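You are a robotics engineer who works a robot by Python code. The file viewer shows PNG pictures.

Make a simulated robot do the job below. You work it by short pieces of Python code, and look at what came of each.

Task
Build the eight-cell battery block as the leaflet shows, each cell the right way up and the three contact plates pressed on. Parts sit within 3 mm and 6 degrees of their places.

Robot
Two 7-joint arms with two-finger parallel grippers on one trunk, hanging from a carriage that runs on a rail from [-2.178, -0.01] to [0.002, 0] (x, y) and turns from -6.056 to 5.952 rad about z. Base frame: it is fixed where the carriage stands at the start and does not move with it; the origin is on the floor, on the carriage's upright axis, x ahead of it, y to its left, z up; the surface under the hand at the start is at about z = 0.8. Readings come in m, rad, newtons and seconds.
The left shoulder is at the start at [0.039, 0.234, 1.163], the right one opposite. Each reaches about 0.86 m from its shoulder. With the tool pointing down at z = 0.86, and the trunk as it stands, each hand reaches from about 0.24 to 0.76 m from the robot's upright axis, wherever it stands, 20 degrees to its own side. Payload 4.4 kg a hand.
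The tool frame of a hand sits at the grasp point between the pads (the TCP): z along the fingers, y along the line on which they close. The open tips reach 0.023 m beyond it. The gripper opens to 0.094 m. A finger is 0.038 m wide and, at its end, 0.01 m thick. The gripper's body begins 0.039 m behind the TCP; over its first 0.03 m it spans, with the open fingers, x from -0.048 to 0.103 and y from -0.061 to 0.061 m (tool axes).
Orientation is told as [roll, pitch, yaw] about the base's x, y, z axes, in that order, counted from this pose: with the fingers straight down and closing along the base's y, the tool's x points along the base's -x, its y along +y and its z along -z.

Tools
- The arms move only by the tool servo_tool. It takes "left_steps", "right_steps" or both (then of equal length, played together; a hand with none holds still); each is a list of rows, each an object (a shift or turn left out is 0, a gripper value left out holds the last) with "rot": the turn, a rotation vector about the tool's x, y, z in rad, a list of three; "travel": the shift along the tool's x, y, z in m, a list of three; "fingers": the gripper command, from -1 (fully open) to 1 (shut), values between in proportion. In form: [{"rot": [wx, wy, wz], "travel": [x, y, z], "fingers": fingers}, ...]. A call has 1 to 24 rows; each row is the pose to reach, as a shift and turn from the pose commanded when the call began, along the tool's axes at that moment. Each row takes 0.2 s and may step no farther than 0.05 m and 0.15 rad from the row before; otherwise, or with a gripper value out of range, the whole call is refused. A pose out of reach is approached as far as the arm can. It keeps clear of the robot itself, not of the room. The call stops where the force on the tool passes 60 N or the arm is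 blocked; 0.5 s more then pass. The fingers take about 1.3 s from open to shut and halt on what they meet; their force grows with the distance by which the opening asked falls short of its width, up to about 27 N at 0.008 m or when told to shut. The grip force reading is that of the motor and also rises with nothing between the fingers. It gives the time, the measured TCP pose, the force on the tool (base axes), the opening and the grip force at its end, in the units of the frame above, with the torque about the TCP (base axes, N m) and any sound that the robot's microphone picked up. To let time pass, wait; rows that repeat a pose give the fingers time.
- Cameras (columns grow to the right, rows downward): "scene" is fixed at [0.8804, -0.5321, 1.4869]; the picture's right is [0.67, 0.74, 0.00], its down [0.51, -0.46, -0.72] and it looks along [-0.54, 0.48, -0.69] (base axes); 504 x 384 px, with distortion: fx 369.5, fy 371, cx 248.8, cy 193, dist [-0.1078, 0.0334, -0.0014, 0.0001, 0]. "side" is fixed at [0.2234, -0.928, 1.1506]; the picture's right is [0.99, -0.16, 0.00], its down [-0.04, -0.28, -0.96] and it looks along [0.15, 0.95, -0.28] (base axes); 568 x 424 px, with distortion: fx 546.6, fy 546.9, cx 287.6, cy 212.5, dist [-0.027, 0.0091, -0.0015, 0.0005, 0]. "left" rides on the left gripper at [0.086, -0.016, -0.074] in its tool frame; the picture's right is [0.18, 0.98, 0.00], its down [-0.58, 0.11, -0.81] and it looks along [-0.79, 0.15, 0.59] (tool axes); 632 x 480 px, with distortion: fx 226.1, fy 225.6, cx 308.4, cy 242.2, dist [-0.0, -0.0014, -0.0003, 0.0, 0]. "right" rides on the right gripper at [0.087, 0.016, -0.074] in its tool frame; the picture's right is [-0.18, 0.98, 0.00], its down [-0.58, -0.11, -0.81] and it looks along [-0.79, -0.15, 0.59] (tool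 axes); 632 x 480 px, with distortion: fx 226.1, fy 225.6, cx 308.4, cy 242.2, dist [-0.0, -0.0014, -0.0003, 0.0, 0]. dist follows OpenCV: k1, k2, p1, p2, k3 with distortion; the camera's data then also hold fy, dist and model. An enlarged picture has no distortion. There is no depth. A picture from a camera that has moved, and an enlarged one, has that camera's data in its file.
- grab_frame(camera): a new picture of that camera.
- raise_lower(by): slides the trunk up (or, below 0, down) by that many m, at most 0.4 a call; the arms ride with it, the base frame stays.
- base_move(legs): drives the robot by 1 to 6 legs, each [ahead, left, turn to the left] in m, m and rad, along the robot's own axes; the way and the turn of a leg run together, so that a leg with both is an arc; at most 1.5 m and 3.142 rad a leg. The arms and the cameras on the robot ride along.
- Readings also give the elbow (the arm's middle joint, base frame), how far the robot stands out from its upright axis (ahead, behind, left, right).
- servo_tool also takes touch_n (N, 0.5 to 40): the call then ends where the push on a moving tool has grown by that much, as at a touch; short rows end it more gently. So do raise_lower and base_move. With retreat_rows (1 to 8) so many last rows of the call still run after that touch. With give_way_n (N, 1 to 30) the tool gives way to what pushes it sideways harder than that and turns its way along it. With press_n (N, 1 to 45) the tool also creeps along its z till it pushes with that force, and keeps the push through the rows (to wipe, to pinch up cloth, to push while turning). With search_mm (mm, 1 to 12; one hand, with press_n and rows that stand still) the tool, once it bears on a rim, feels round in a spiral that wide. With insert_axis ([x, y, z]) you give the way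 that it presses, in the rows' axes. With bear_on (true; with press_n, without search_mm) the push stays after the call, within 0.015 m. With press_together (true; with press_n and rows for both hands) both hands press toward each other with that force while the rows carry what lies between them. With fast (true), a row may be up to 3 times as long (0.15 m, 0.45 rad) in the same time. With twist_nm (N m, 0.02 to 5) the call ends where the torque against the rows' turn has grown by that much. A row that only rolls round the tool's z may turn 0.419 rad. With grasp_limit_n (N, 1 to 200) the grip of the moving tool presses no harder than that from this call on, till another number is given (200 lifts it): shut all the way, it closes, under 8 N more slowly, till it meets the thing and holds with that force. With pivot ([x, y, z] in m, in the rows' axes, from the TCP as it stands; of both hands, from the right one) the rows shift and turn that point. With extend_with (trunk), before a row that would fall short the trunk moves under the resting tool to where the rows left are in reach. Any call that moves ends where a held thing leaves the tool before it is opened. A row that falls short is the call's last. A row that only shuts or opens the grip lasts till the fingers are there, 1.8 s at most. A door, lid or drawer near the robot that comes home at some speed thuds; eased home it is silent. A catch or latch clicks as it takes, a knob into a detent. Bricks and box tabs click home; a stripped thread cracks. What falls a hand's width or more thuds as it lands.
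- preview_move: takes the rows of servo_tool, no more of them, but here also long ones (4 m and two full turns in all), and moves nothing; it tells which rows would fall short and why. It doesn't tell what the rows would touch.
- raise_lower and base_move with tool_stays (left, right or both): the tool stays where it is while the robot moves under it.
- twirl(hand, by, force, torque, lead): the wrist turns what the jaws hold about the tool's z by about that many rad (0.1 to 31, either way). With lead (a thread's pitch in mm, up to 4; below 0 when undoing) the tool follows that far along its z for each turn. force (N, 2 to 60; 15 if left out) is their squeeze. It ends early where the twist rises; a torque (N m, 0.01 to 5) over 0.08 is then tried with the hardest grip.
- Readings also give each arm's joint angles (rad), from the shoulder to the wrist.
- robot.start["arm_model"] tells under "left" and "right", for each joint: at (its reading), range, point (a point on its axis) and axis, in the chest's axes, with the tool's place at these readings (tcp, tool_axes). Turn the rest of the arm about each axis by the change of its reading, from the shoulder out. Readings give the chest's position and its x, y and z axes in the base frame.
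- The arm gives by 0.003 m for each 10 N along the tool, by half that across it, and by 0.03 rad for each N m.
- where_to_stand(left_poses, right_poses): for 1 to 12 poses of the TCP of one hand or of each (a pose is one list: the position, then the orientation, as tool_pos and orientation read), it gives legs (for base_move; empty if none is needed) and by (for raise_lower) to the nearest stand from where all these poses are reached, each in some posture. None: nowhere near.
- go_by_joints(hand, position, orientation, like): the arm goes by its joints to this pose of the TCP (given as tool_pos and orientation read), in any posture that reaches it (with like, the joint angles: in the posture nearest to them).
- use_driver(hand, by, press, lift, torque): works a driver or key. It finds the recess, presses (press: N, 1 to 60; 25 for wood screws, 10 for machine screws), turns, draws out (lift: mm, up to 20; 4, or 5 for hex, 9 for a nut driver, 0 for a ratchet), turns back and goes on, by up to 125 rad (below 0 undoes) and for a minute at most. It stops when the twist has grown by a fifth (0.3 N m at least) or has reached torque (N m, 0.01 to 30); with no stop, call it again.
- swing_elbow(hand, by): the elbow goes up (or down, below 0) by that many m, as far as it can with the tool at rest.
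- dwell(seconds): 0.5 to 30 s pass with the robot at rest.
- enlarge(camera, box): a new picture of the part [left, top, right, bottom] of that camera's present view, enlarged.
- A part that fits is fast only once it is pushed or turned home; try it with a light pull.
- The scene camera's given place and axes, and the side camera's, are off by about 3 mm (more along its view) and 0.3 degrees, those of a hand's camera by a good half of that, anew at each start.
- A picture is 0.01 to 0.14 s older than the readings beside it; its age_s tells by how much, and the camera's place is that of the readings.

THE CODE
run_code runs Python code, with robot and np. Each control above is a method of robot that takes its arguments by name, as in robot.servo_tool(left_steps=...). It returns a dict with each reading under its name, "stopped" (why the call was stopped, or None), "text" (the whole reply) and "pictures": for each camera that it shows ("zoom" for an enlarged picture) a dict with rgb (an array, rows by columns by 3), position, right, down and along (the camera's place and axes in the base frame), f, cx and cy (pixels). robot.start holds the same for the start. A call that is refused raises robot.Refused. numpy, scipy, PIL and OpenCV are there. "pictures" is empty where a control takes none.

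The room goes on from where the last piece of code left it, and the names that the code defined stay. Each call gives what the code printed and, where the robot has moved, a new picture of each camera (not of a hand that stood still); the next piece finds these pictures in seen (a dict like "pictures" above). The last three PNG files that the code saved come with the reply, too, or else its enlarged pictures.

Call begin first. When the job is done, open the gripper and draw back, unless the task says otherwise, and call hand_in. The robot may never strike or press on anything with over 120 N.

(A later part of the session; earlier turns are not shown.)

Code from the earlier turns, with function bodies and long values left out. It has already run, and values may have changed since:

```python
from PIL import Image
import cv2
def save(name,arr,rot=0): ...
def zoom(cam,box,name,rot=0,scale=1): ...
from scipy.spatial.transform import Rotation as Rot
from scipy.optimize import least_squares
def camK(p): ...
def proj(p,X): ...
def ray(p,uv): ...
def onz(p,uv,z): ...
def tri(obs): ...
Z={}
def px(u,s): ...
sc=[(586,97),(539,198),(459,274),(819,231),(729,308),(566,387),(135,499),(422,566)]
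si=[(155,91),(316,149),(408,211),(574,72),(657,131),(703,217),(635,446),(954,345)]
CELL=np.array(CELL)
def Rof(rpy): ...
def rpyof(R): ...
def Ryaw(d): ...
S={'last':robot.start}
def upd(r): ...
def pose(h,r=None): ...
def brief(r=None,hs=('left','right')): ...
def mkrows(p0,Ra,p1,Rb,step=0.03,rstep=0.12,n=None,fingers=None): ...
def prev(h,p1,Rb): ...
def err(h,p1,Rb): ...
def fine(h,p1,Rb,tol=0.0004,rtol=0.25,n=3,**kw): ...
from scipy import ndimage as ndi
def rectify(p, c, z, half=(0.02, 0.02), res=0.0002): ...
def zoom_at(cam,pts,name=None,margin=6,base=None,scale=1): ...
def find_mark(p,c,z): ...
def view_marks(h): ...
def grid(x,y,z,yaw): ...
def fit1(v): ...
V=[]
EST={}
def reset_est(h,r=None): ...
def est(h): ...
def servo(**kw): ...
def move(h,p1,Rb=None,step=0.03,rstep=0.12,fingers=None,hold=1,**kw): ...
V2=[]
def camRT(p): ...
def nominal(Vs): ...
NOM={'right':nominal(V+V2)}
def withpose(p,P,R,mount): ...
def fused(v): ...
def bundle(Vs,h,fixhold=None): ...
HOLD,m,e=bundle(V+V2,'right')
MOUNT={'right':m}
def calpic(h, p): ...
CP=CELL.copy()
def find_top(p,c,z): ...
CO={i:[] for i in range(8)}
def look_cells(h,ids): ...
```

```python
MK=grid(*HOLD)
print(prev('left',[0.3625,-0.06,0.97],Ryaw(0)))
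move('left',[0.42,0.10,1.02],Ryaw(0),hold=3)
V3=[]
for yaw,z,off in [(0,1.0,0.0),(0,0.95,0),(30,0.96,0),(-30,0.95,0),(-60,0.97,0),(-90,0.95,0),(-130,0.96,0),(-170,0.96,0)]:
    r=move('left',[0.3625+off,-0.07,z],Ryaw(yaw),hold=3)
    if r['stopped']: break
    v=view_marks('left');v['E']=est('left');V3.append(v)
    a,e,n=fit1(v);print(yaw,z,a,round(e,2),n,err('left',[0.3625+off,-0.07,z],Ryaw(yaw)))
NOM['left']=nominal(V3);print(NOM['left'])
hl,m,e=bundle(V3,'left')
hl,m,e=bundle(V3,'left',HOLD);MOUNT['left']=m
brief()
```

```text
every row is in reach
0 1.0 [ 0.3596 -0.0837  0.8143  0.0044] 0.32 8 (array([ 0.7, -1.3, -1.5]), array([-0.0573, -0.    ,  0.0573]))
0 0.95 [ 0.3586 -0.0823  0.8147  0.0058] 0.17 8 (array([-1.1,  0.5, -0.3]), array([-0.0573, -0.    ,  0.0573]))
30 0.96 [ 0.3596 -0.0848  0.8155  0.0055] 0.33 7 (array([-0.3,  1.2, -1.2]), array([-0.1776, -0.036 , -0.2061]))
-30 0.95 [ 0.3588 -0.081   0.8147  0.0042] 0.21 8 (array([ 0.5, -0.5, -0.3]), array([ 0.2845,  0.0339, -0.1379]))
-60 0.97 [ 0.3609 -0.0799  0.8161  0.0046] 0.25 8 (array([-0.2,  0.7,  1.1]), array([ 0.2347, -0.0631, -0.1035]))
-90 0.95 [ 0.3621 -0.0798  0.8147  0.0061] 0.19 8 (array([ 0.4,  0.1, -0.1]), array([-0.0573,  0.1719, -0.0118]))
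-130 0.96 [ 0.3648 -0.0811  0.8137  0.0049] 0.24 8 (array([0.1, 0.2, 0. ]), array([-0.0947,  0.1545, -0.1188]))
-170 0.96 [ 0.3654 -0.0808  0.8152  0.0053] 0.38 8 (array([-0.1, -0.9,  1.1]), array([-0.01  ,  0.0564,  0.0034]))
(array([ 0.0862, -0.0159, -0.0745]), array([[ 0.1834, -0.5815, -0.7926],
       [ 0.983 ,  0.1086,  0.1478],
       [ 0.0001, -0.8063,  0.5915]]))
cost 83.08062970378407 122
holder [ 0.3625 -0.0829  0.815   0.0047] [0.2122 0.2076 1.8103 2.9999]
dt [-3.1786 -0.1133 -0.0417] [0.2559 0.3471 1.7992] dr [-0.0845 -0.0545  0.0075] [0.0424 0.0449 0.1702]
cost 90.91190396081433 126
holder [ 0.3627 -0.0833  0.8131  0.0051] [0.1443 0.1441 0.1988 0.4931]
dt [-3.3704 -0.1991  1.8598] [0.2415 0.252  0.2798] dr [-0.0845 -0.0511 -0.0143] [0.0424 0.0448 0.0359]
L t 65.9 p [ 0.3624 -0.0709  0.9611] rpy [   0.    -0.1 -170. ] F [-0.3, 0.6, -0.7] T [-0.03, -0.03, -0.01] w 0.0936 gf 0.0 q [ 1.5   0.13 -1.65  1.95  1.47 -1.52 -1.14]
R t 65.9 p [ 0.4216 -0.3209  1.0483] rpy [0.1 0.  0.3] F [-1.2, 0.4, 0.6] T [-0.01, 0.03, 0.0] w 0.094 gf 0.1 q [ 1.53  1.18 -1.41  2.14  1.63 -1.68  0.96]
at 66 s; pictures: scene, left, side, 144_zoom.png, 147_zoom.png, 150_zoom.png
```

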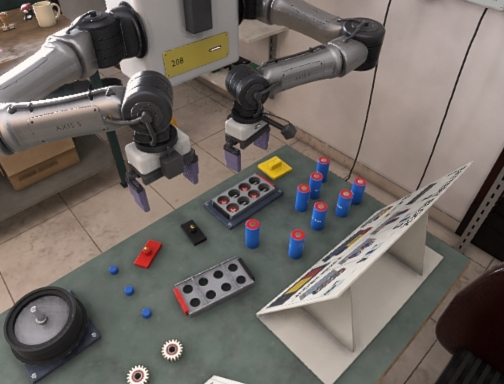

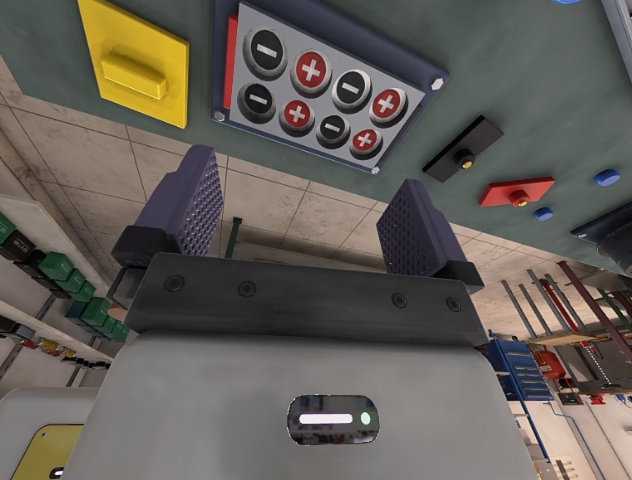

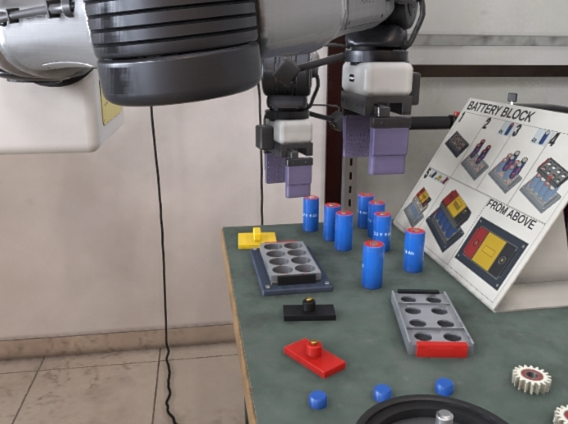

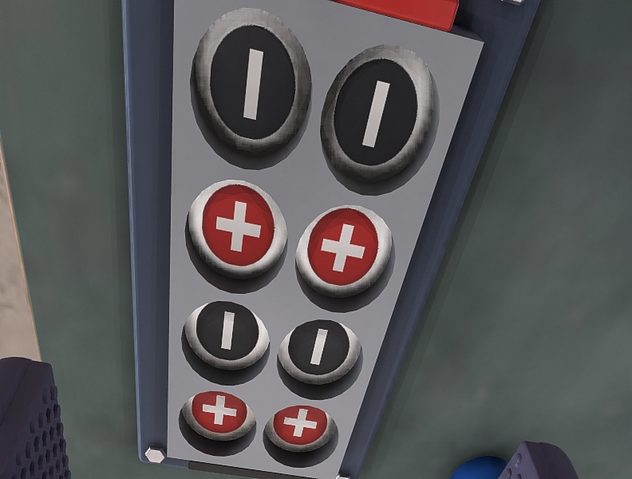

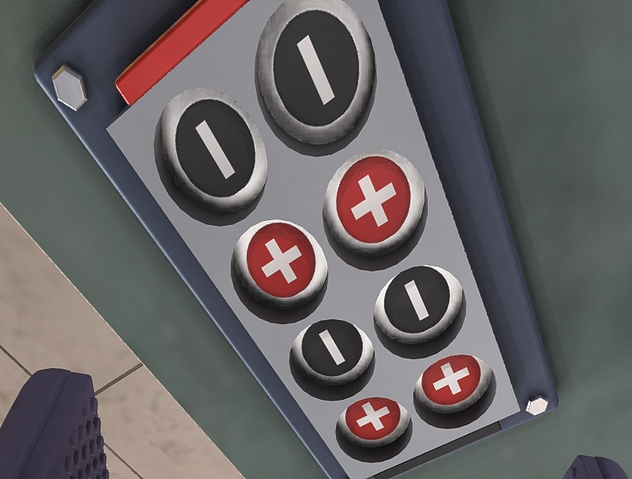

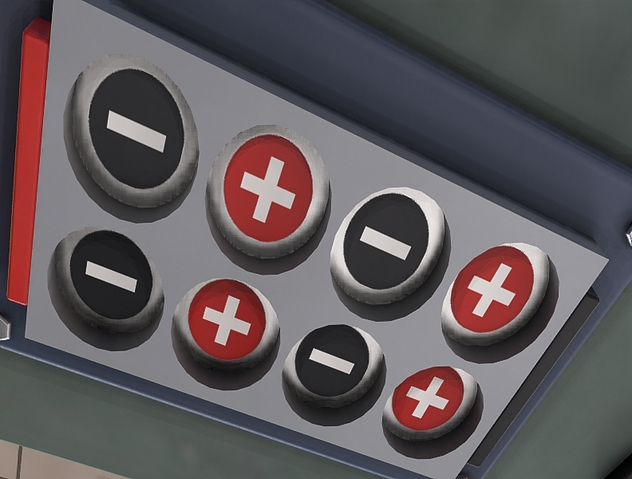

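```python
move('left',[0.38,0.0,1.0],Ryaw(-85))
move('left',[0.47,0.07,1.0],Ryaw(0),hold=3);look_cells('left',range(8))
move('left',[0.53,0.07,0.98],Ryaw(-20),hold=3);look_cells('left',range(8))
for i in range(8):
    if len(CO[i])>1: print(i,len(CO[i]),tri(CO[i]))
# fixed cameras see leaflet
move('left',[0.46,0.0,1.06],Rof([0,-0.5,0]),hold=3)
brief(hs=['left'])
p=zoom('left',[60,60,460,300],'a.png',180,2)
```

```text
0 [0.444  0.1298 0.87  ] 29.2
1 [0.4722 0.066  0.87  ] 29.2
2 [0.4806 0.0086 0.87  ] 29.1
3 [0.5596 0.1324 0.87  ] 29.2
4 [0.5625 0.0702 0.87  ] 29.2
7 [ 0.5691 -0.1094  0.87  ] 29.1
2 [0.4817 0.0086 0.87  ] 29.2
3 [0.5607 0.1323 0.87  ] 29.2
4 [0.5637 0.0702 0.87  ] 29.1
0 3 (array([0.4453, 0.1304, 0.8686]), [0.0003, 0.0008, 0.0009])
1 3 (array([0.4738, 0.066 , 0.8685]), [0.0004, 0.0009, 0.0009])
2 4 (array([0.4822, 0.008 , 0.8685]), [0.0004, 0.0009, 0.0009, 0.0002])
3 4 (array([0.5618, 0.1329, 0.8686]), [0.0004, 0.0008, 0.0008, 0.0002])
4 2 (array([0.5653, 0.0702, 0.8671]), [0.0003, 0.0003])
6 2 (array([ 0.4835, -0.1644,  0.8688]), [0.0005, 0.0005])
7 3 (array([ 0.5722, -0.1116,  0.8681]), [0.0004, 0.0009, 0.001])
L t 75.5 p [0.46   0.0001 1.0599] rpy [ -0.3 -28.8   0.2] F [0.0, -0.1, -0.1] T [-0.02, -0.01, -0.04] w 0.0936 gf 0.1 q [ 1.62  0.33 -1.55  2.06  1.13 -1.65  1.71]
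at 75 s; pictures: scene, left, side, a.png
```

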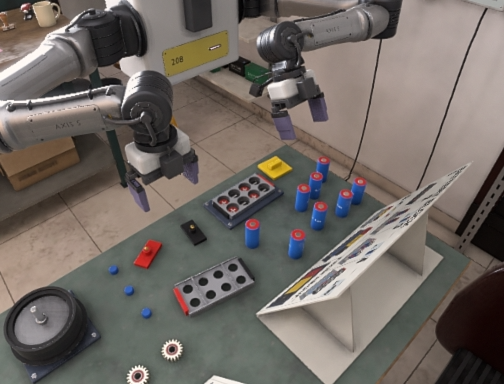

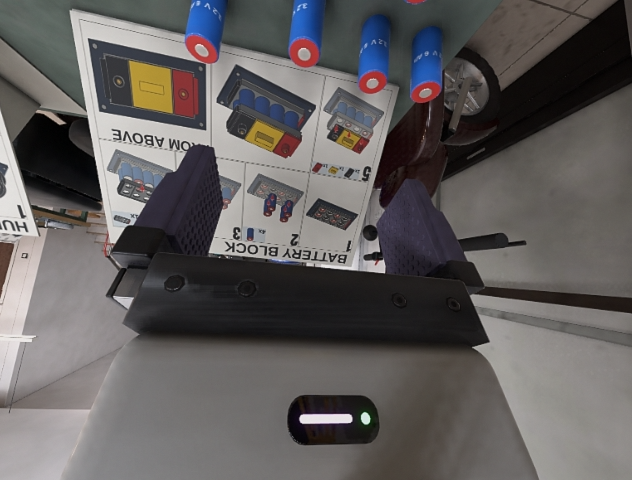

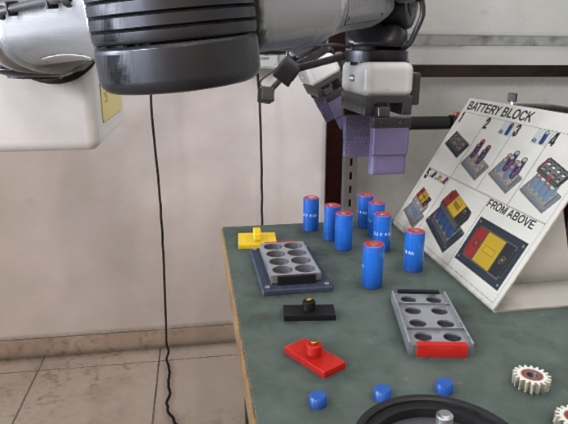

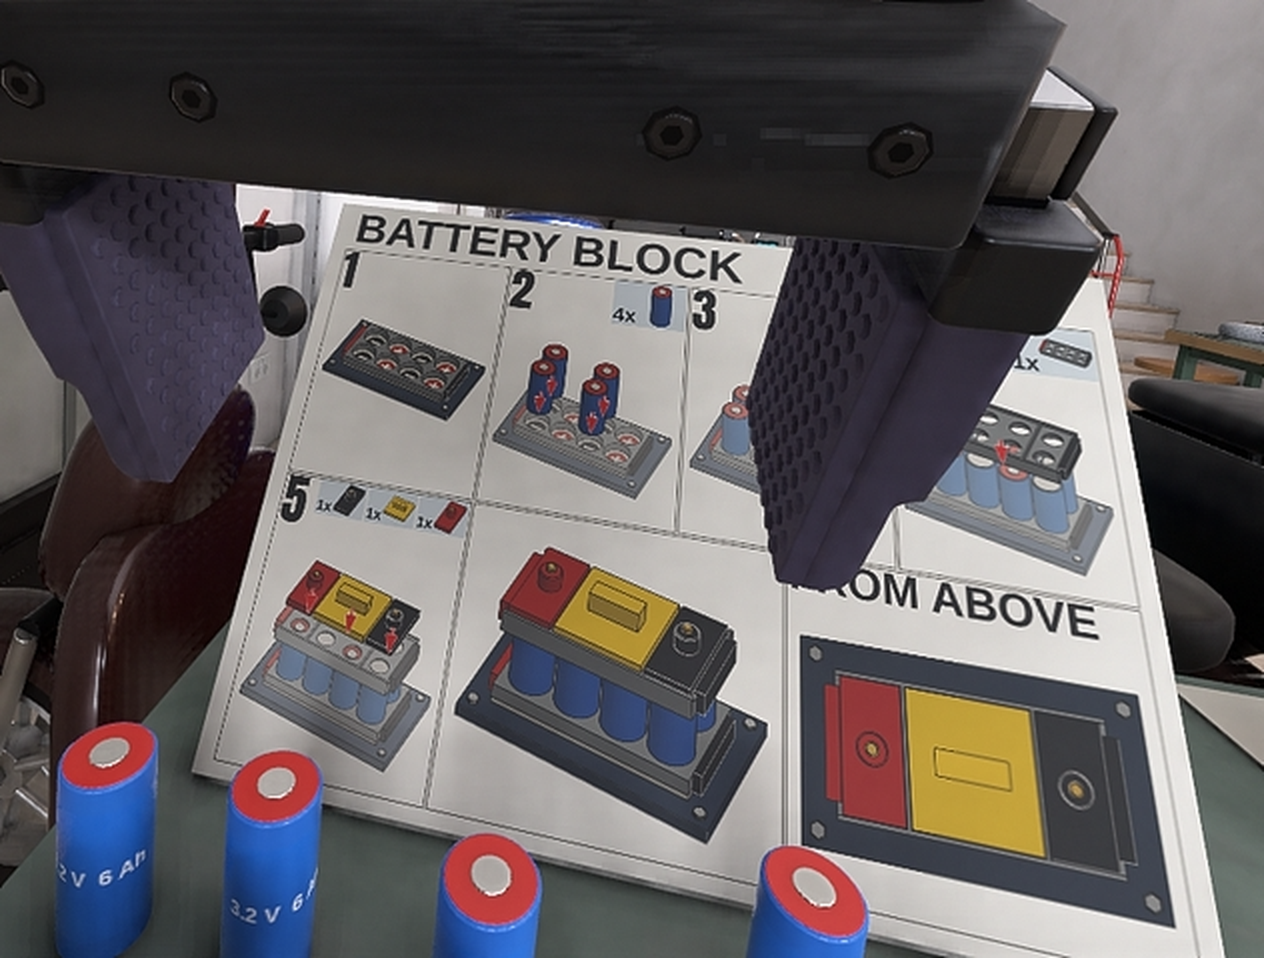

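```python
ZT=0.8685
CP=np.array([np.mean([onz(p,uv,ZT) for p,uv in CO[i]],0) for i in range(8)]);print(CP)
G=grid(*HOLD)
a=[(563,303),(478,356),(391,411),(300,467),(643,362),(557,416),(469,473),(378,531)]
b=[(408,295),(436,362),(466,433),(498,510),(597,285),(631,351),(668,422),(708,498)]
def adj(p,x):
    q=dict(p);Rc,c=camRT(p);Rc=Rot.from_rotvec(x[3:6]).as_matrix()@Rc
    q['position']=c+x[:3];q['right'],q['down'],q['along']=Rc[:,0],Rc[:,1],Rc[:,2];return q
def res(x):
    Gr=G.copy();Gr[:,2]=x[12];Cn=CP.copy();Cn[:,2]+=x[13]
    o=[x[:3]/0.004,x[3:6]/0.006,x[6:9]/0.004,x[9:12]/0.006,[(x[13]-0.0012)/0.0003]]
    o.append(((proj(adj(Z['sc1'],x[:6]),Gr)-px(a,2))/0.7).ravel());o.append(((proj(adj(Z['si1'],x[6:12]),Gr)-px(b,2))/1.0).ravel())
    o.append(((proj(adj(Z['sc2'],x[:6]),Cn)-px(sc,2))/0.7).ravel());o.append(((proj(adj(Z['si2'],x[6:12]),Cn)-px(si,2))/1.0).ravel())
    return np.concatenate(o)
s=least_squares(res,np.r_[np.zeros(12),0.8235,0.001],x_scale=0.001);print(s.x,2*s.cost,len(s.fun))
FIX={'scene':s.x[:6],'side':s.x[6:12]};ZRIM=s.x[12]
def fw(w): return float(np.clip(1-2*w/0.094,-1,1))
def grip(h,w=None,**kw):
    f=1.0 if w is None else fw(w)
    return servo(**{h+'_steps':[{'fingers':f}]*3},**kw)
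move('left',[0.42,0.28,1.05],Ryaw(0))
c=CP[6]
move('right',[c[0],c[1],0.93],Ryaw(0),fingers=fw(0.05),hold=3)
r=move('right',[c[0],c[1],0.862],Ryaw(0),step=0.01,touch_n=5)
brief(hs=['right'])
p=zoom_at('side',[c+[-.05,0,-.08],c+[.05,0,.05]],'a.png',scale=1.5)
p=zoom_at('scene',[c+[-.03,-.03,-.08],c+[.03,.03,.08]],'b.png',scale=1.5)
```

```text
[[ 0.4453  0.1306  0.8685]
 [ 0.4738  0.0662  0.8685]
 [ 0.4822  0.0081  0.8685]
 [ 0.5618  0.133   0.8685]
 [ 0.5642  0.0702  0.8685]
 [ 0.5504 -0.009   0.8685]
 [ 0.4836 -0.1645  0.8685]
 [ 0.5718 -0.1112  0.8685]]
[ 0.0016 -0.0039  0.0021 -0.0027 -0.0025 -0.0012  0.0019  0.001  -0.0014  0.0007 -0.001  -0.0021  0.8246  0.0012] 11.786057853484655 77
R t 83.2 p [ 0.4833 -0.1629  0.8623] rpy [0.1 0.2 0.1] F [-0.5, -0.6, -0.2] T [-0.02, 0.03, -0.03] w 0.0495 gf 0.1 q [ 1.25  0.68 -1.61  1.83  1.27 -1.41  1.17]
at 83 s; pictures: scene, right, left, side, a.png, b.png
```

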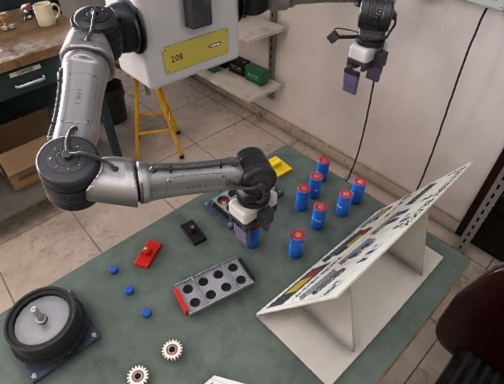

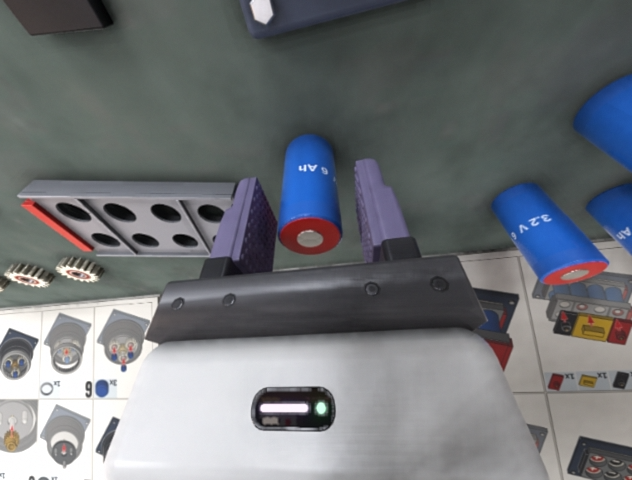

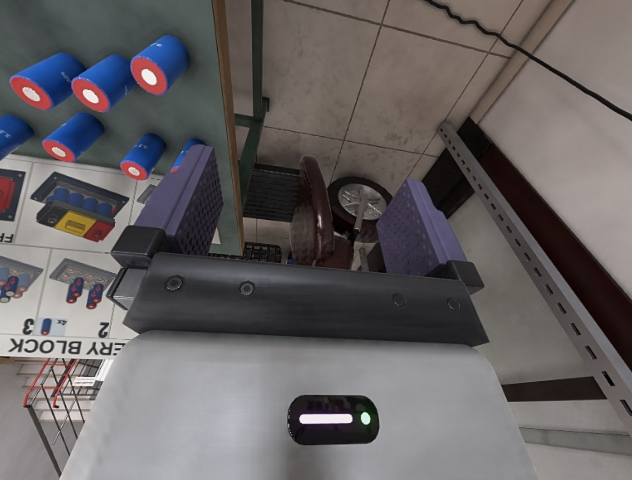

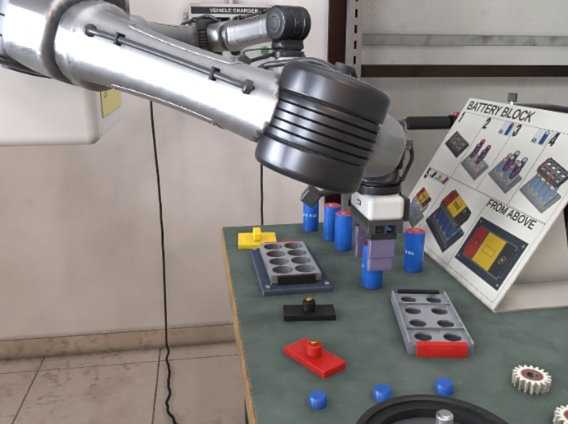

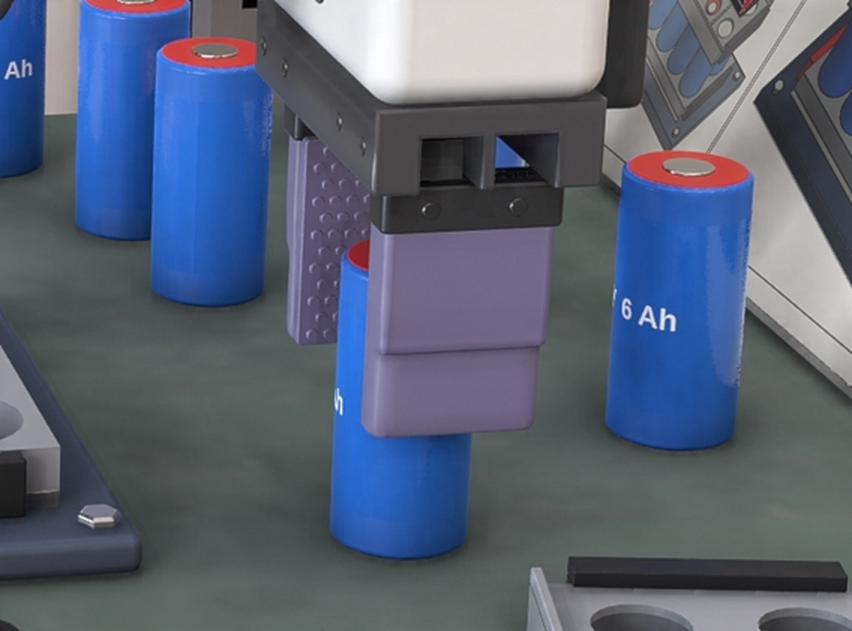

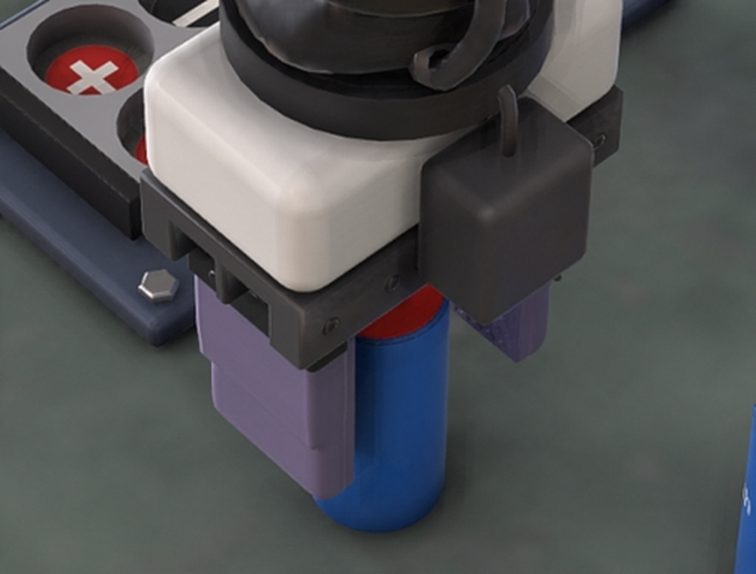

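```python
r=grip('right');brief(hs=['right'])
c=CP[6]
r=move('right',[c[0],c[1],0.95],Ryaw(0),step=0.02,hold=3);brief(hs=['right'])
RC=0.016;LC=0.070
def toolpic(h,p): return withpose(p,np.zeros(3),np.eye(3),MOUNT[h])
def sdf_ray(c,v,top,ax,rc,L,rnd=0.001):
    # min signed distance along rays to rounded cylinder from top along ax
    mid=top+ax*L/2;t0=(mid-c)@v.T
    lo=t0-0.06;hi=t0+0.06
    def f(t):
        Q=c+v*t[:,None]-mid;z=Q@ax;r=np.linalg.norm(Q-z[:,None]*ax,axis=1)
        a=r-rc+rnd;b=np.abs(z)-L/2+rnd
        return np.minimum(np.maximum(a,b),0)+np.hypot(np.maximum(a,0),np.maximum(b,0))-rnd
    g=0.6180339887
    for i in range(32):
        m1=hi-g*(hi-lo);m2=lo+g*(hi-lo);k=f(m1)<f(m2)
        hi=np.where(k,m2,hi);lo=np.where(k,lo,m1)
    return f((lo+hi)/2)
def cellmask(rgb):
    f=cv2.GaussianBlur(rgb,(0,0),0.8).astype(float)
    R_,G_,B_=f[...,0],f[...,1],f[...,2]
    blue=(B_>1.9*R_)&(B_>50)&(B_>1.25*G_)
    red=(R_>1.7*G_)&(R_>1.2*B_)&(R_>60)
    return blue,red
def inhand(h,ztop,name='a.png',fitr=False,L=None):
    L=L or LC
    base=toolpic(h,robot.grab_frame(camera=h)['pictures'][h])
    pts=np.array([[dx,dy,z] for dx in(-.02,.02) for dy in(-.02,.02) for z in(ztop-.004,ztop+.074)])
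    p=toolpic(h,zoom_at(h,pts,base=base))
    blue,red=cellmask(p['rgb'])
    m=ndi.binary_fill_holes(ndi.binary_closing(blue|red,iterations=3))
    lab,n=ndi.label(m);u=proj(p,[0,0,ztop+0.03])[0].astype(int)
    m=lab==lab[u[1],u[0]]
    cs,_=cv2.findContours(m.astype(np.uint8),cv2.RETR_EXTERNAL,cv2.CHAIN_APPROX_NONE)
    C=max(cs,key=len)[::4,0,:].astype(float)
    c,v=ray(p,C);pxs=0.5*0.13/p['f']
    def unpack(a):
        ax=np.array([a[3],a[4],1.]);return a[:3],ax/np.linalg.norm(ax)
    def res(a):
        top,ax=unpack(a)
        return (sdf_ray(c,v,top,ax,a[5] if fitr else RC,L)+pxs)*1000
    a0=np.r_[0,0,ztop,0,0,RC] if fitr else np.r_[0,0,ztop,0,0]
    s=least_squares(res,a0,x_scale=0.001,loss='soft_l1',f_scale=0.3)
    s=least_squares(res,s.x,x_scale=0.001,loss='cauchy',f_scale=0.1)
    top,ax=unpack(s.x);bot=top+ax*L
    im=p['rgb'].copy()
    for q,e in zip(C,s.fun): cv2.circle(im,tuple(q.astype(int)),1,(0,255,0) if abs(e)<0.2 else (255,255,0),-1)
    if name: Image.fromarray(im).save(name)
    print('inhand top',(top*1000).round(2),'bot',(bot*1000).round(2),'tilt',np.degrees(ax[:2]).round(2),'inl',round(float((np.abs(s.fun)<0.2).mean()),2),s.x[5:]*1000)
    return top,ax,bot
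inhand('right',-0.0065)
```

```text
R t 84.3 p [ 0.4833 -0.1629  0.8626] rpy [-0.3 -0.1  0.1] F [0.1, 0.9, -0.2] T [0.02, 0.03, -0.01] w 0.0314 gf 27.0 q [ 1.25  0.68 -1.61  1.83  1.26 -1.41  1.18]
R t 86.0 p [ 0.4831 -0.1634  0.9505] rpy [-0.3 -0.2  0. ] F [0.0, -0.1, -1.8] T [0.02, 0.02, 0.01] w 0.0314 gf 27.3 q [ 1.37  0.71 -1.52  1.92  1.4  -1.55  1.2 ]
inhand top [-1.28 -1.13 -5.37] bot [-0.75 -0.71 64.63] tilt [0.43 0.34] inl 0.59 []
at 86 s; pictures: scene, right, side, a.png
```

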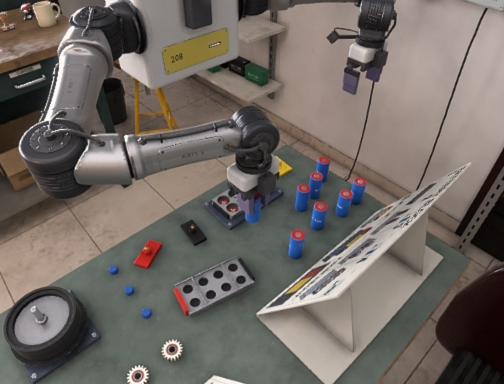

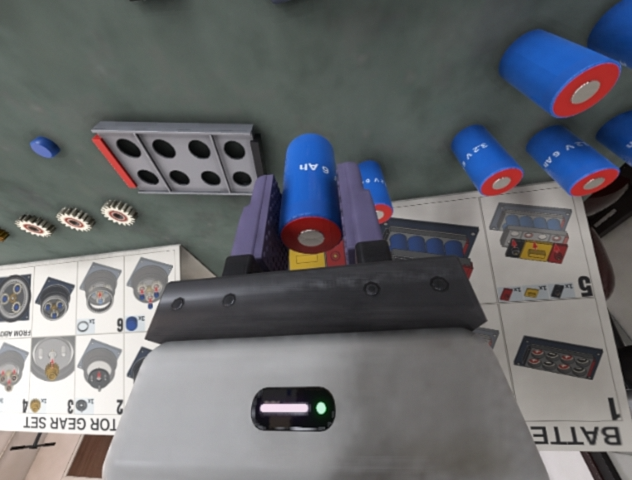

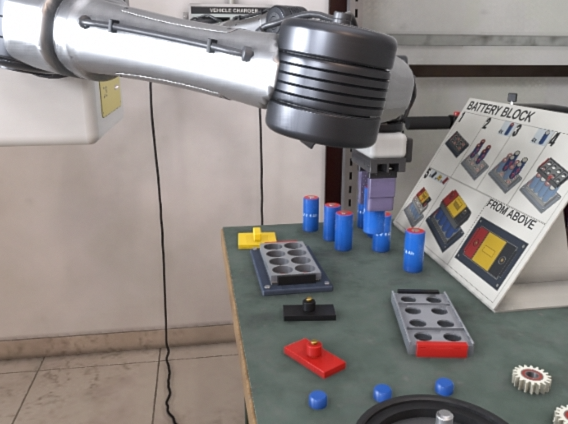

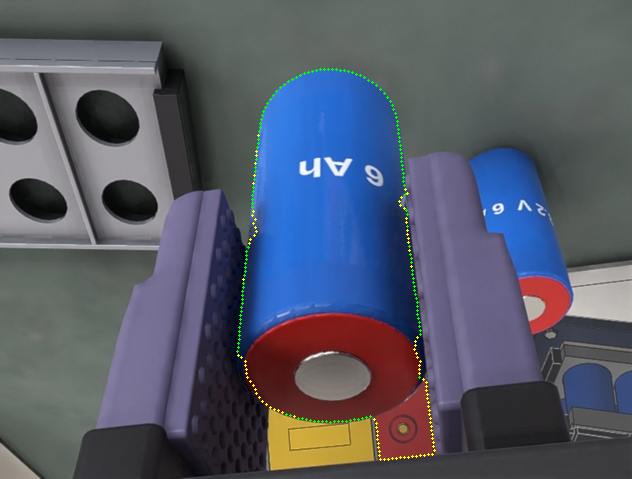

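```python
def samp(img,uv):
    uv=np.asarray(uv,np.float32);sh=uv.shape[:-1]
    o=cv2.remap(img,uv[...,0].reshape(-1,sh[-1]),uv[...,1].reshape(-1,sh[-1]),cv2.INTER_LINEAR,borderMode=cv2.BORDER_REPLICATE)
    return o.reshape(*sh,-1)
def edge_search(img,uv,nrm,rng,sig=0.8):
    f=cv2.GaussianBlur(img.astype(np.float32),(0,0),sig)
    s=np.arange(-rng,rng+.01,0.25)
    pr=samp(f,uv[:,None,:]+s[None,:,None]*nrm[:,None,:])
    g=np.linalg.norm(pr[:,4:]-pr[:,:-4],axis=2);ss=s[2:-2]
    k=g.argmax(1);return uv+ss[k][:,None]*nrm,g.max(1)
def circ(c,ax,r,th):
    e1=np.cross(ax,[0,1,0]);e1/=np.linalg.norm(e1);e2=np.cross(ax,e1)
    return c+r*(np.cos(th)[:,None]*e1+np.sin(th)[:,None]*e2)
def fit_circle(p,c,r,rng=6,it=3,gmin=4):
    c=np.array(c,float);th=np.linspace(0,2*np.pi,90,endpoint=False);ax=np.array([0,0,1.])
    for i in range(it):
        uv=proj(p,circ(c,ax,r,th));n=proj(p,circ(c,ax,r+1e-4,th))-uv
        t=np.roll(uv,-1,0)-np.roll(uv,1,0);n2=np.c_[t[:,1],-t[:,0]];n2/=np.linalg.norm(n2,axis=1,keepdims=True)
        e,g=edge_search(p['rgb'],uv,n2,rng if i==0 else 3);Q=onz(p,e[g>gmin],c[2])
        s=least_squares(lambda a:(np.hypot(Q[:,0]-a[0],Q[:,1]-a[1])-a[2])*1000,[c[0],c[1],r],loss='cauchy',f_scale=0.1,x_scale=0.001)
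        c[:2]=s.x[:2];r=s.x[2]
    return c,r,float((np.abs(s.fun)<0.2).sum()/90)
for k in ['sc1','si1']:
    p=adj(Z[k],FIX['scene' if k=='sc1' else 'side'])
    for g in G[[0,2,5,7]]:
        c,r,q=fit_circle(p,[g[0],g[1],ZRIM],0.0169);print(k,((c-g)*1000).round(2),round(2000*r,2),round(q,2))
def fit_cell(p,top,ax,L=0.07,fitr=False,name=None,rc=None,disc=True):
    rc=rc or RC
    cam=np.array(p['position']);a=np.r_[top,ax[0]/ax[2],ax[1]/ax[2],rc];sg=np.sign(ax[2])
    def unp(a):
        x=np.array([a[3],a[4],1.])*sg;return a[:3],x/np.linalg.norm(x),(a[5] if fitr else rc)
    for it,rng in enumerate([8,4,3]):
        top,ax,r=unp(a);bot=top+ax*L
        d=cam-top;d-=ax*(d@ax);D=np.linalg.norm(d);e1=d/D;e2=np.cross(ax,e1);al=np.arccos(r/D)
        P=[];N=[]
        for sgn in(1,-1):
            o=np.cos(al)*e1+sgn*np.sin(al)*e2
            for z in np.linspace(0.003,L-0.003,40): P.append(top+ax*z+o*r);N.append(o)
        for t in np.linspace(-al*0.9,al*0.9,50):
            o=np.cos(t)*e1+np.sin(t)*e2;P.append(bot+o*(r-0.0003)-ax*0.0003);N.append(o+ax)
        for t in np.linspace(al*1.1,2*np.pi-al*1.1,50):
            o=np.cos(t)*e1+np.sin(t)*e2;P.append(top+o*(r-0.0003)+ax*0.0003);N.append(o-ax)
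        P=np.array(P);N=np.array(N);uv=proj(p,P)
        tg=np.gradient(uv,axis=0)
        for j in(39,79,129): tg[j]=tg[j-1];tg[j+1]=tg[j+2]
        n=np.c_[tg[:,1],-tg[:,0]];n/=np.linalg.norm(n,axis=1,keepdims=True)
        f=p['rgb'].astype(np.float32)
        chroma=np.dstack([(f[...,2]-f[...,0])]*3) 
        e,g=edge_search(chroma,uv,n,rng);ok=g>8
        c,v=ray(p,e[ok])
        def res(a):
            top,ax,r=unp(a);return np.r_[sdf_ray(c,v,top,ax,r,L)*1000,(a[5]-rc)*10]
        s=least_squares(res,a,x_scale=0.001,loss='cauchy',f_scale=0.1);a=s.x
    top,ax,r=unp(a)
    if name:
        im=p['rgb'].copy()
        for q,ee in zip(e[ok],s.fun): cv2.circle(im,tuple(np.round(q).astype(int)),1,(0,255,0) if abs(ee)<0.15 else (255,255,0),-1)
        Image.fromarray(im).save(name)
    return top,ax,r,float((np.abs(s.fun)<0.15).sum()/len(P))
def inhand2(h,ztop,name='a.png',x0=0.):
    base=toolpic(h,robot.grab_frame(camera=h)['pictures'][h])
    pts=np.array([[dx,dy,z] for dx in(-.02,.02) for dy in(-.02,.02) for z in(ztop-.004,ztop+.074)])
    p=toolpic(h,zoom_at(h,pts,base=base));S['ih']=p
    top,ax,r,q=fit_cell(p,np.array([x0,0,ztop]),np.array([0,0,1.]),LC,name=name)
    bot=top+ax*LC
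    print('inhand top',(top*1000).round(2),'bot',(bot*1000).round(2),'tilt',np.degrees(ax[:2]).round(2),'inl',round(q,2))
    return top,ax,bot
inhand2('right',-0.006)
print(fit_cell(S['ih'],np.array([0,0,-0.006]),np.array([0,0,1.]),0.07,fitr=True))
for cam,k in(('side','si2'),('scene','sc2')):
    p=adj(Z[k],FIX[cam])
    for i in(6,7): print(cam,i,fit_cell(p,CP[i],np.array([0,0,-1.]),0.07,fitr=True))
```

```text
sc1 [-0.05  0.21 11.49] 32.71 0.67
sc1 [ 0.02  0.17 11.49] 32.67 0.68
sc1 [ 0.06  0.1  11.49] 32.68 0.73
sc1 [ 0.1   0.05 11.49] 32.73 0.84
si1 [-0.09  0.25 11.49] 32.86 0.67
si1 [-0.01  0.24 11.49] 32.85 0.73
si1 [-0.02  0.16 11.49] 32.82 0.66
si1 [ 0.01  0.14 11.49] 32.85 0.76
inhand top [ 2.12  0.14 -7.4 ] bot [-0.09 -0.53 62.56] tilt [-1.81 -0.55] inl 0.65
(array([-0.0013, -0.0007, -0.0053]), array([ 0.0003, -0.0008,  1.    ]), np.float64(0.016324528973992364), 0.6888888888888889)
side 6 (array([ 0.4869, -0.1539,  0.8648]), array([ 0.0056,  0.0309, -0.9995]), np.float64(0.016364069428369075), 0.7277777777777777)
side 7 (array([ 0.5766, -0.1001,  0.8646]), array([ 0.0123,  0.0309, -0.9994]), np.float64(0.016273870826507), 0.8166666666666667)
scene 6 (array([ 0.507 , -0.1864,  0.9028]), array([-0.0783,  0.0676, -0.9946]), np.float64(0.015253538044201922), 0.6)
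scene 7 (array([ 0.6184, -0.1749,  0.958 ]), array([-0.1014,  0.1353, -0.9856]), np.float64(0.013873230918440936), 0.5555555555555556)
at 86 s; pictures: a.png
```

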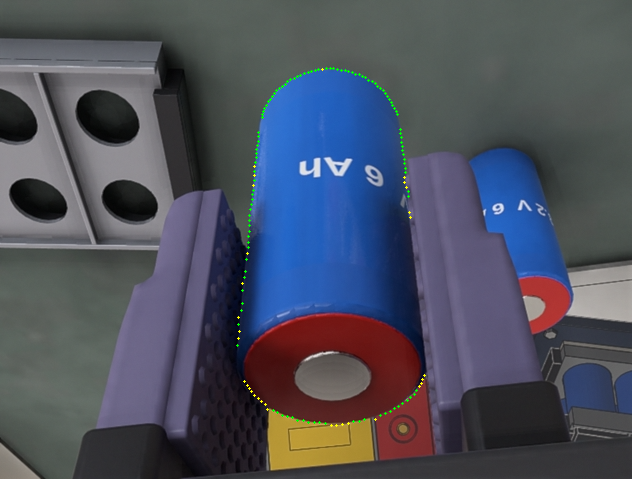

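```python
RC=0.01615
# refine the fixed cameras on the pocket rims
Gr=G.copy();Gr[:,2]=ZRIM
for cam,k in(('scene','sc1'),('side','si1')):
    p=adj(Z[k],FIX[cam]);d=np.mean([fit_circle(p,g,0.0164)[0]-g for g in Gr],0);FIX[cam][:3]-=d;print(cam,d*1000)
def fixpic(cam,pts,name=None,scale=1,margin=4):
    p=zoom_at(cam,pts,name,margin=margin,base=robot.start['pictures'][cam],scale=scale);return adj(p,FIX[cam])
def cell_edges(p,top,ax,zs,rng,L=0.07,arc=True):
    r=RC;cam=np.array(p['position']);bot=top+ax*L
    d=cam-top;d-=ax*(d@ax);D=np.linalg.norm(d);e1=d/D;e2=np.cross(ax,e1);al=np.arccos(r/D)
    segs=[]
    for sgn in(1,-1):
        o=np.cos(al)*e1+sgn*np.sin(al)*e2
        segs.append([top+ax*z+o*r for z in np.linspace(zs,L-0.003,30)])
    if arc: segs.append([bot+(np.cos(t)*e1+np.sin(t)*e2)*(r-0.0003)-ax*0.0003 for t in np.linspace(-al*0.9,al*0.9,40)])
    f=p['rgb'].astype(np.float32);ch=np.dstack([(f[...,2]-f[...,0])]*3);E=[]
    for sg in segs:
        uv=proj(p,np.array(sg));tg=np.gradient(uv,axis=0);n=np.c_[tg[:,1],-tg[:,0]];n/=np.linalg.norm(n,axis=1,keepdims=True)
        e,g=edge_search(ch,uv,n,rng);E.append(e[g>12])
    return np.vstack(E)
def fit_multi(ps,bot,ax,zs,name=None,prior_tilt=0.02):
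    # ps: pictures in the base frame; ax points from the held end to the free end (down)
    a=np.r_[bot,0,0];a0=a.copy();ax0=np.array(ax,float)
    def unp(a):
        x=ax0+np.array([a[3],a[4],0]);x/=np.linalg.norm(x);return a[:3]-x*LC,x
    for rng in(10,4,3):
        top,x=unp(a);E=[cell_edges(p,top,x,z,rng) for p,z in zip(ps,zs)];Rr=[ray(p,e) for p,e in zip(ps,E)]
        def res(a):
            top,x=unp(a);return np.concatenate([sdf_ray(c,v,top,x,RC,LC)*1000 for c,v in Rr]+[a[3:]/prior_tilt*0.1])
        s=least_squares(res,a,x_scale=0.001,loss='cauchy',f_scale=0.15);a=s.x
    top,x=unp(a)
    if name:
        ims=[];k=0
        for p,e in zip(ps,E):
            im=p['rgb'].copy()
            for q in e:
                cv2.circle(im,tuple(np.round(q).astype(int)),1,(0,255,0) if abs(s.fun[k])<0.25 else (255,255,0),-1);k+=1
            ims.append(cv2.resize(im,(int(im.shape[1]*420/im.shape[0]),420)))
        Image.fromarray(np.hstack(ims)).save(name)
    return a[:3],x,float((np.abs(s.fun)<0.25).mean())
def box(c,dx,dy,z0,z1): return np.array([[c[0]+i*dx,c[1]+j*dy,z] for i in(-1,1) for j in(-1,1) for z in(z0,z1)])
g=Gr[0]
move('right',[g[0],g[1],0.95],Ryaw(0))
move('right',[g[0],g[1],0.892],Ryaw(0),step=0.015,hold=3)
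ps=[fixpic(cam,box(g,.025,.025,0.82,0.88)) for cam in('side','scene')]
b,x,q=fit_multi(ps,np.r_[g[:2],0.8285],[0,0,-1.],[0.036,0.04],'a.png');print((b-g)*1000,np.degrees(x[:2]),q)
brief(hs=['right']);print(est('right')[0])
```

```text
scene [0.0303 0.1272 0.    ]
side [-0.0245  0.2038  0.    ]
[ 0.2385 -0.3606  6.917 ] [0.4619 0.7272] 0.8736842105263158
R t 89.5 p [ 0.3443 -0.0292  0.8936] rpy [-0.1  0.  -0.1] F [0.7, 0.1, -1.7] T [-0.02, 0.0, 0.0] w 0.0314 gf 26.7 q [ 1.23  0.41 -1.64  2.14  1.19 -1.57  1.74]
[ 0.3445 -0.0295  0.8925]
at 90 s; pictures: scene, right, side, a.png
```

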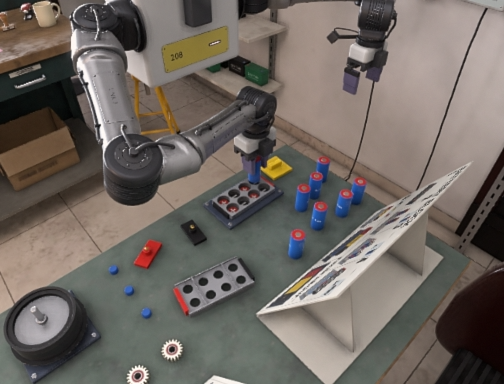

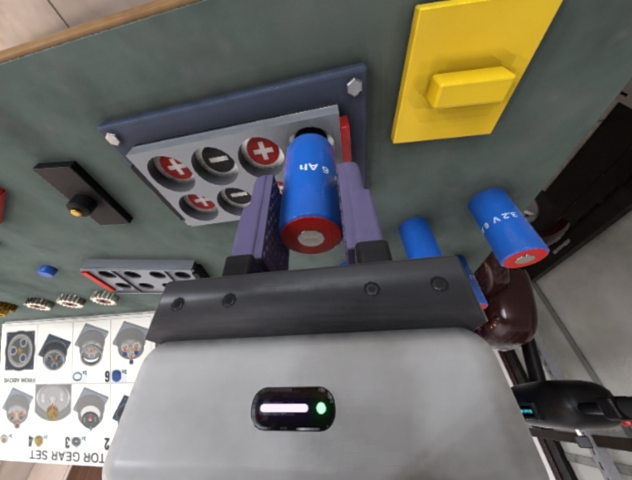

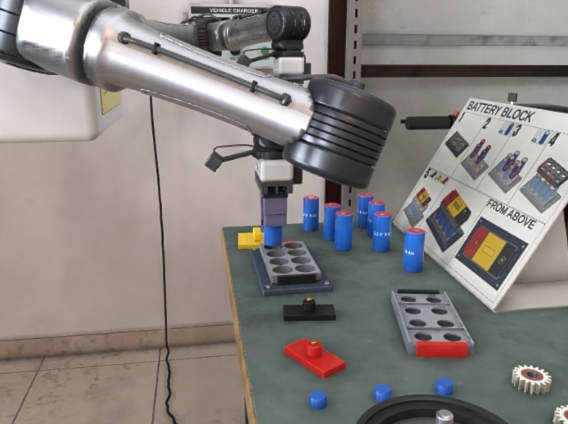

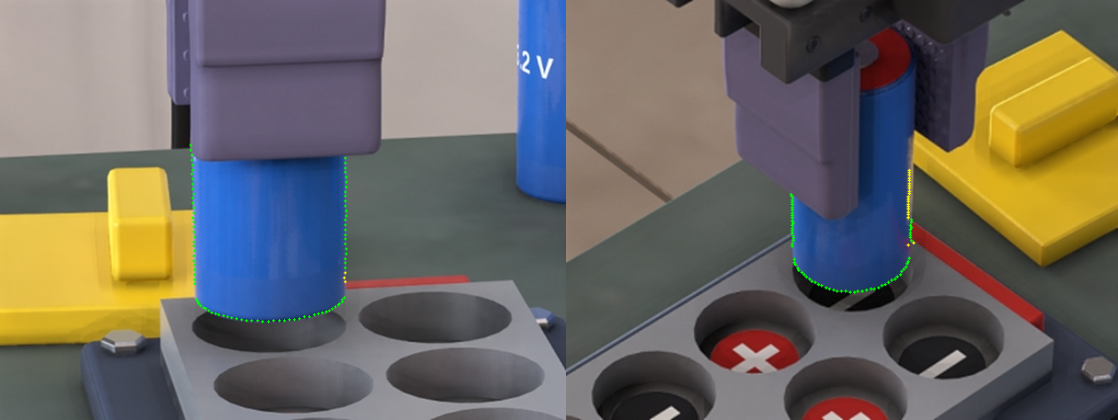

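```python
def shift(h,d,n=None,step=0.002,hold=1,**kw):
    p,R=est(h);d=np.array(d,float)
    n=n or int(max(1,np.ceil(np.linalg.norm(d)/step)))
    rows=mkrows(p,R,p+d,R,n=n);rows+=[rows[-1]]*hold
    return servo(**{h+'_steps':rows},**kw)
shift('right',[-0.0002,0.0004,-0.004],hold=2)
ps=[fixpic(cam,box(g,.025,.025,0.82,0.88)) for cam in('side','scene')]
b,x,q=fit_multi(ps,np.r_[g[:2],0.8275],[0,0,-1.],[0.036,0.04]);print((b-g)*1000,np.degrees(x[:2]),q)
r=shift('right',[0,0,-0.018],step=0.001,touch_n=5);brief(hs=['right']);print(r['text'][:400])
ps=[fixpic(cam,box(g,.025,.025,0.82,0.88),n,1.3) for cam,n in(('side','a.png'),('scene','b.png'))]
```

```text
[-0.2931 -0.3414  2.1384] [0.4139 0.7878] 0.8936170212765957
R t 94.3 p [ 0.3455 -0.0291  0.8753] rpy [ 0.   0.1 -0.1] F [0.3, 0.1, 0.9] T [0.0, 0.05, 0.02] w 0.0314 gf 27.0 q [ 1.2   0.41 -1.66  2.12  1.16 -1.55  1.73]
STOPPED: stopped in row 16 (right hand): the force on the tool changed by as much as was asked; the commanded pose now lies on the row's line, as far along as the tool got
t: 94.3
left_tool_pos: [0.4219, 0.2791, 1.051]
left_orientation: [0.002, -0.001, -0.002]
left_ft_force: [0.0, 0.3, -1.2]
left_torque: [0.0, 0.05, 0.01]
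left_gripper_width: 0.0936
left_gripper_force: 0.1
left_joint angles: [1.531, 1.087, -1.452, 2.168, 1.6, -1.651, 1.079]
left_elbow: [0.237, 0.5495, 1.1889]
right_tool_pos: [0.3455, -0.0291, 0.8753]
right_orientation: [0.0, 0.002, -0.001]
right_ft_f
at 94 s; pictures: scene, right, side, a.png, b.png
```

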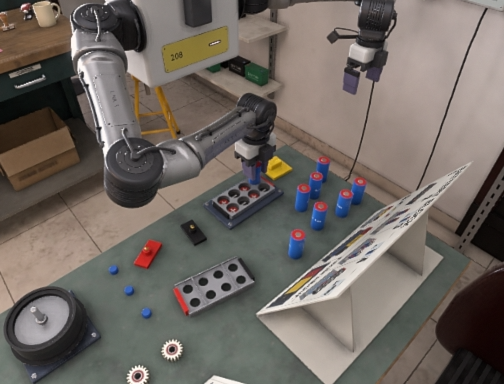

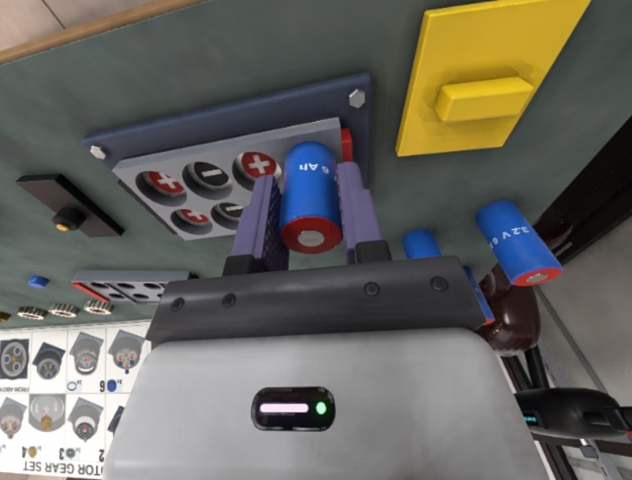

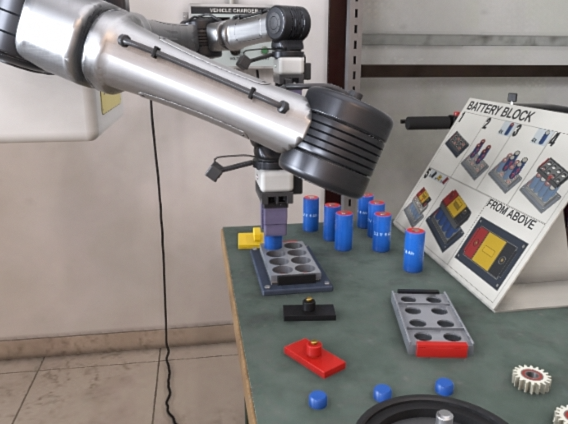

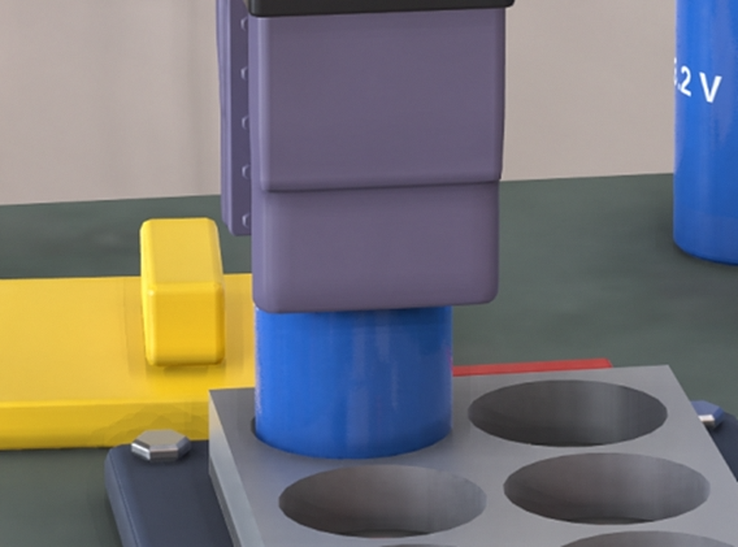

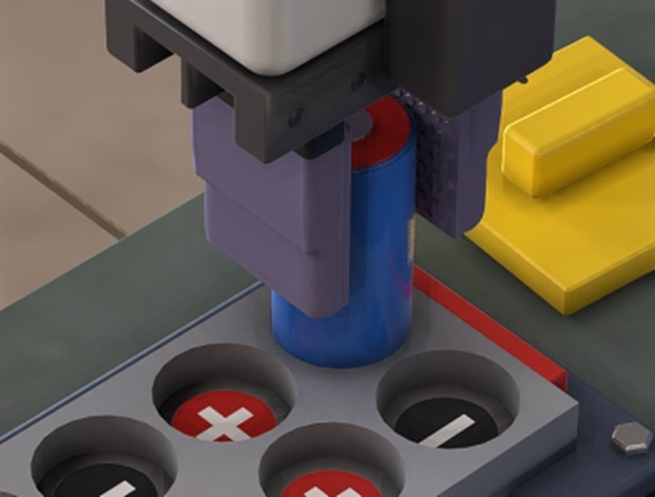

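```python
def extra(r):
    keys=set(robot.start.keys())
    return {k:v for k,v in r.items() if k not in keys and 'joints allow' not in k}
r=servo(right_steps=[{}]*8,press_n=12);brief(hs=['right']);print(extra(r))
r=grip('right',0.044);brief(hs=['right'])
p,R=est('right')
move('right',[p[0],p[1],0.95],Ryaw(0),step=0.015,hold=2)
p=calpic('right',zoom_at('right',box(g,.03,.03,0.87,0.89),'a.png'))
print(find_top(p,np.r_[g[:2],0.8815],0.8815),g)
ps=[fixpic(cam,box(g,.03,.03,0.82,0.89),n,1.3) for cam,n in(('side','b.png'),('scene','c.png'))]
o=[proj(q,find_top(q,np.r_[g[:2],0.8815],0.8815)[0])[0] for q in [p,ps[1]]];print(tri([(p,o[0]),(ps[1],o[1])]))
```

```text
R t 96.1 p [ 0.3457 -0.0291  0.8752] rpy [0.1 0.2 0. ] F [-1.2, -1.6, 10.4] T [-0.01, 0.1, 0.01] w 0.0314 gf 27.1 q [ 1.2   0.41 -1.66  2.12  1.16 -1.55  1.73]
{'left_mean force': [0.04, 0.08, 0.02], 'right_mean force': [-1.5, -0.71, 9.86]}
R t 97.7 p [ 0.3456 -0.0291  0.8754] rpy [0.1 0.2 0. ] F [0.2, -0.1, -0.1] T [-0.01, -0.01, 0.03] w 0.0444 gf 0.0 q [ 1.2   0.41 -1.66  2.12  1.16 -1.55  1.73]
est off right [-1.6 -1.5 -3.8] [-0.1 -0.2 -0.2]
(array([ 0.3463, -0.0305,  0.8815]), np.float64(29.57559073345885)) [ 0.3445 -0.0297  0.8246]
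(array([ 0.3454, -0.03  ,  0.8834]), [0.0003, 0.0003])
at 99 s; pictures: scene, right, side, a.png, b.png, c.png
```

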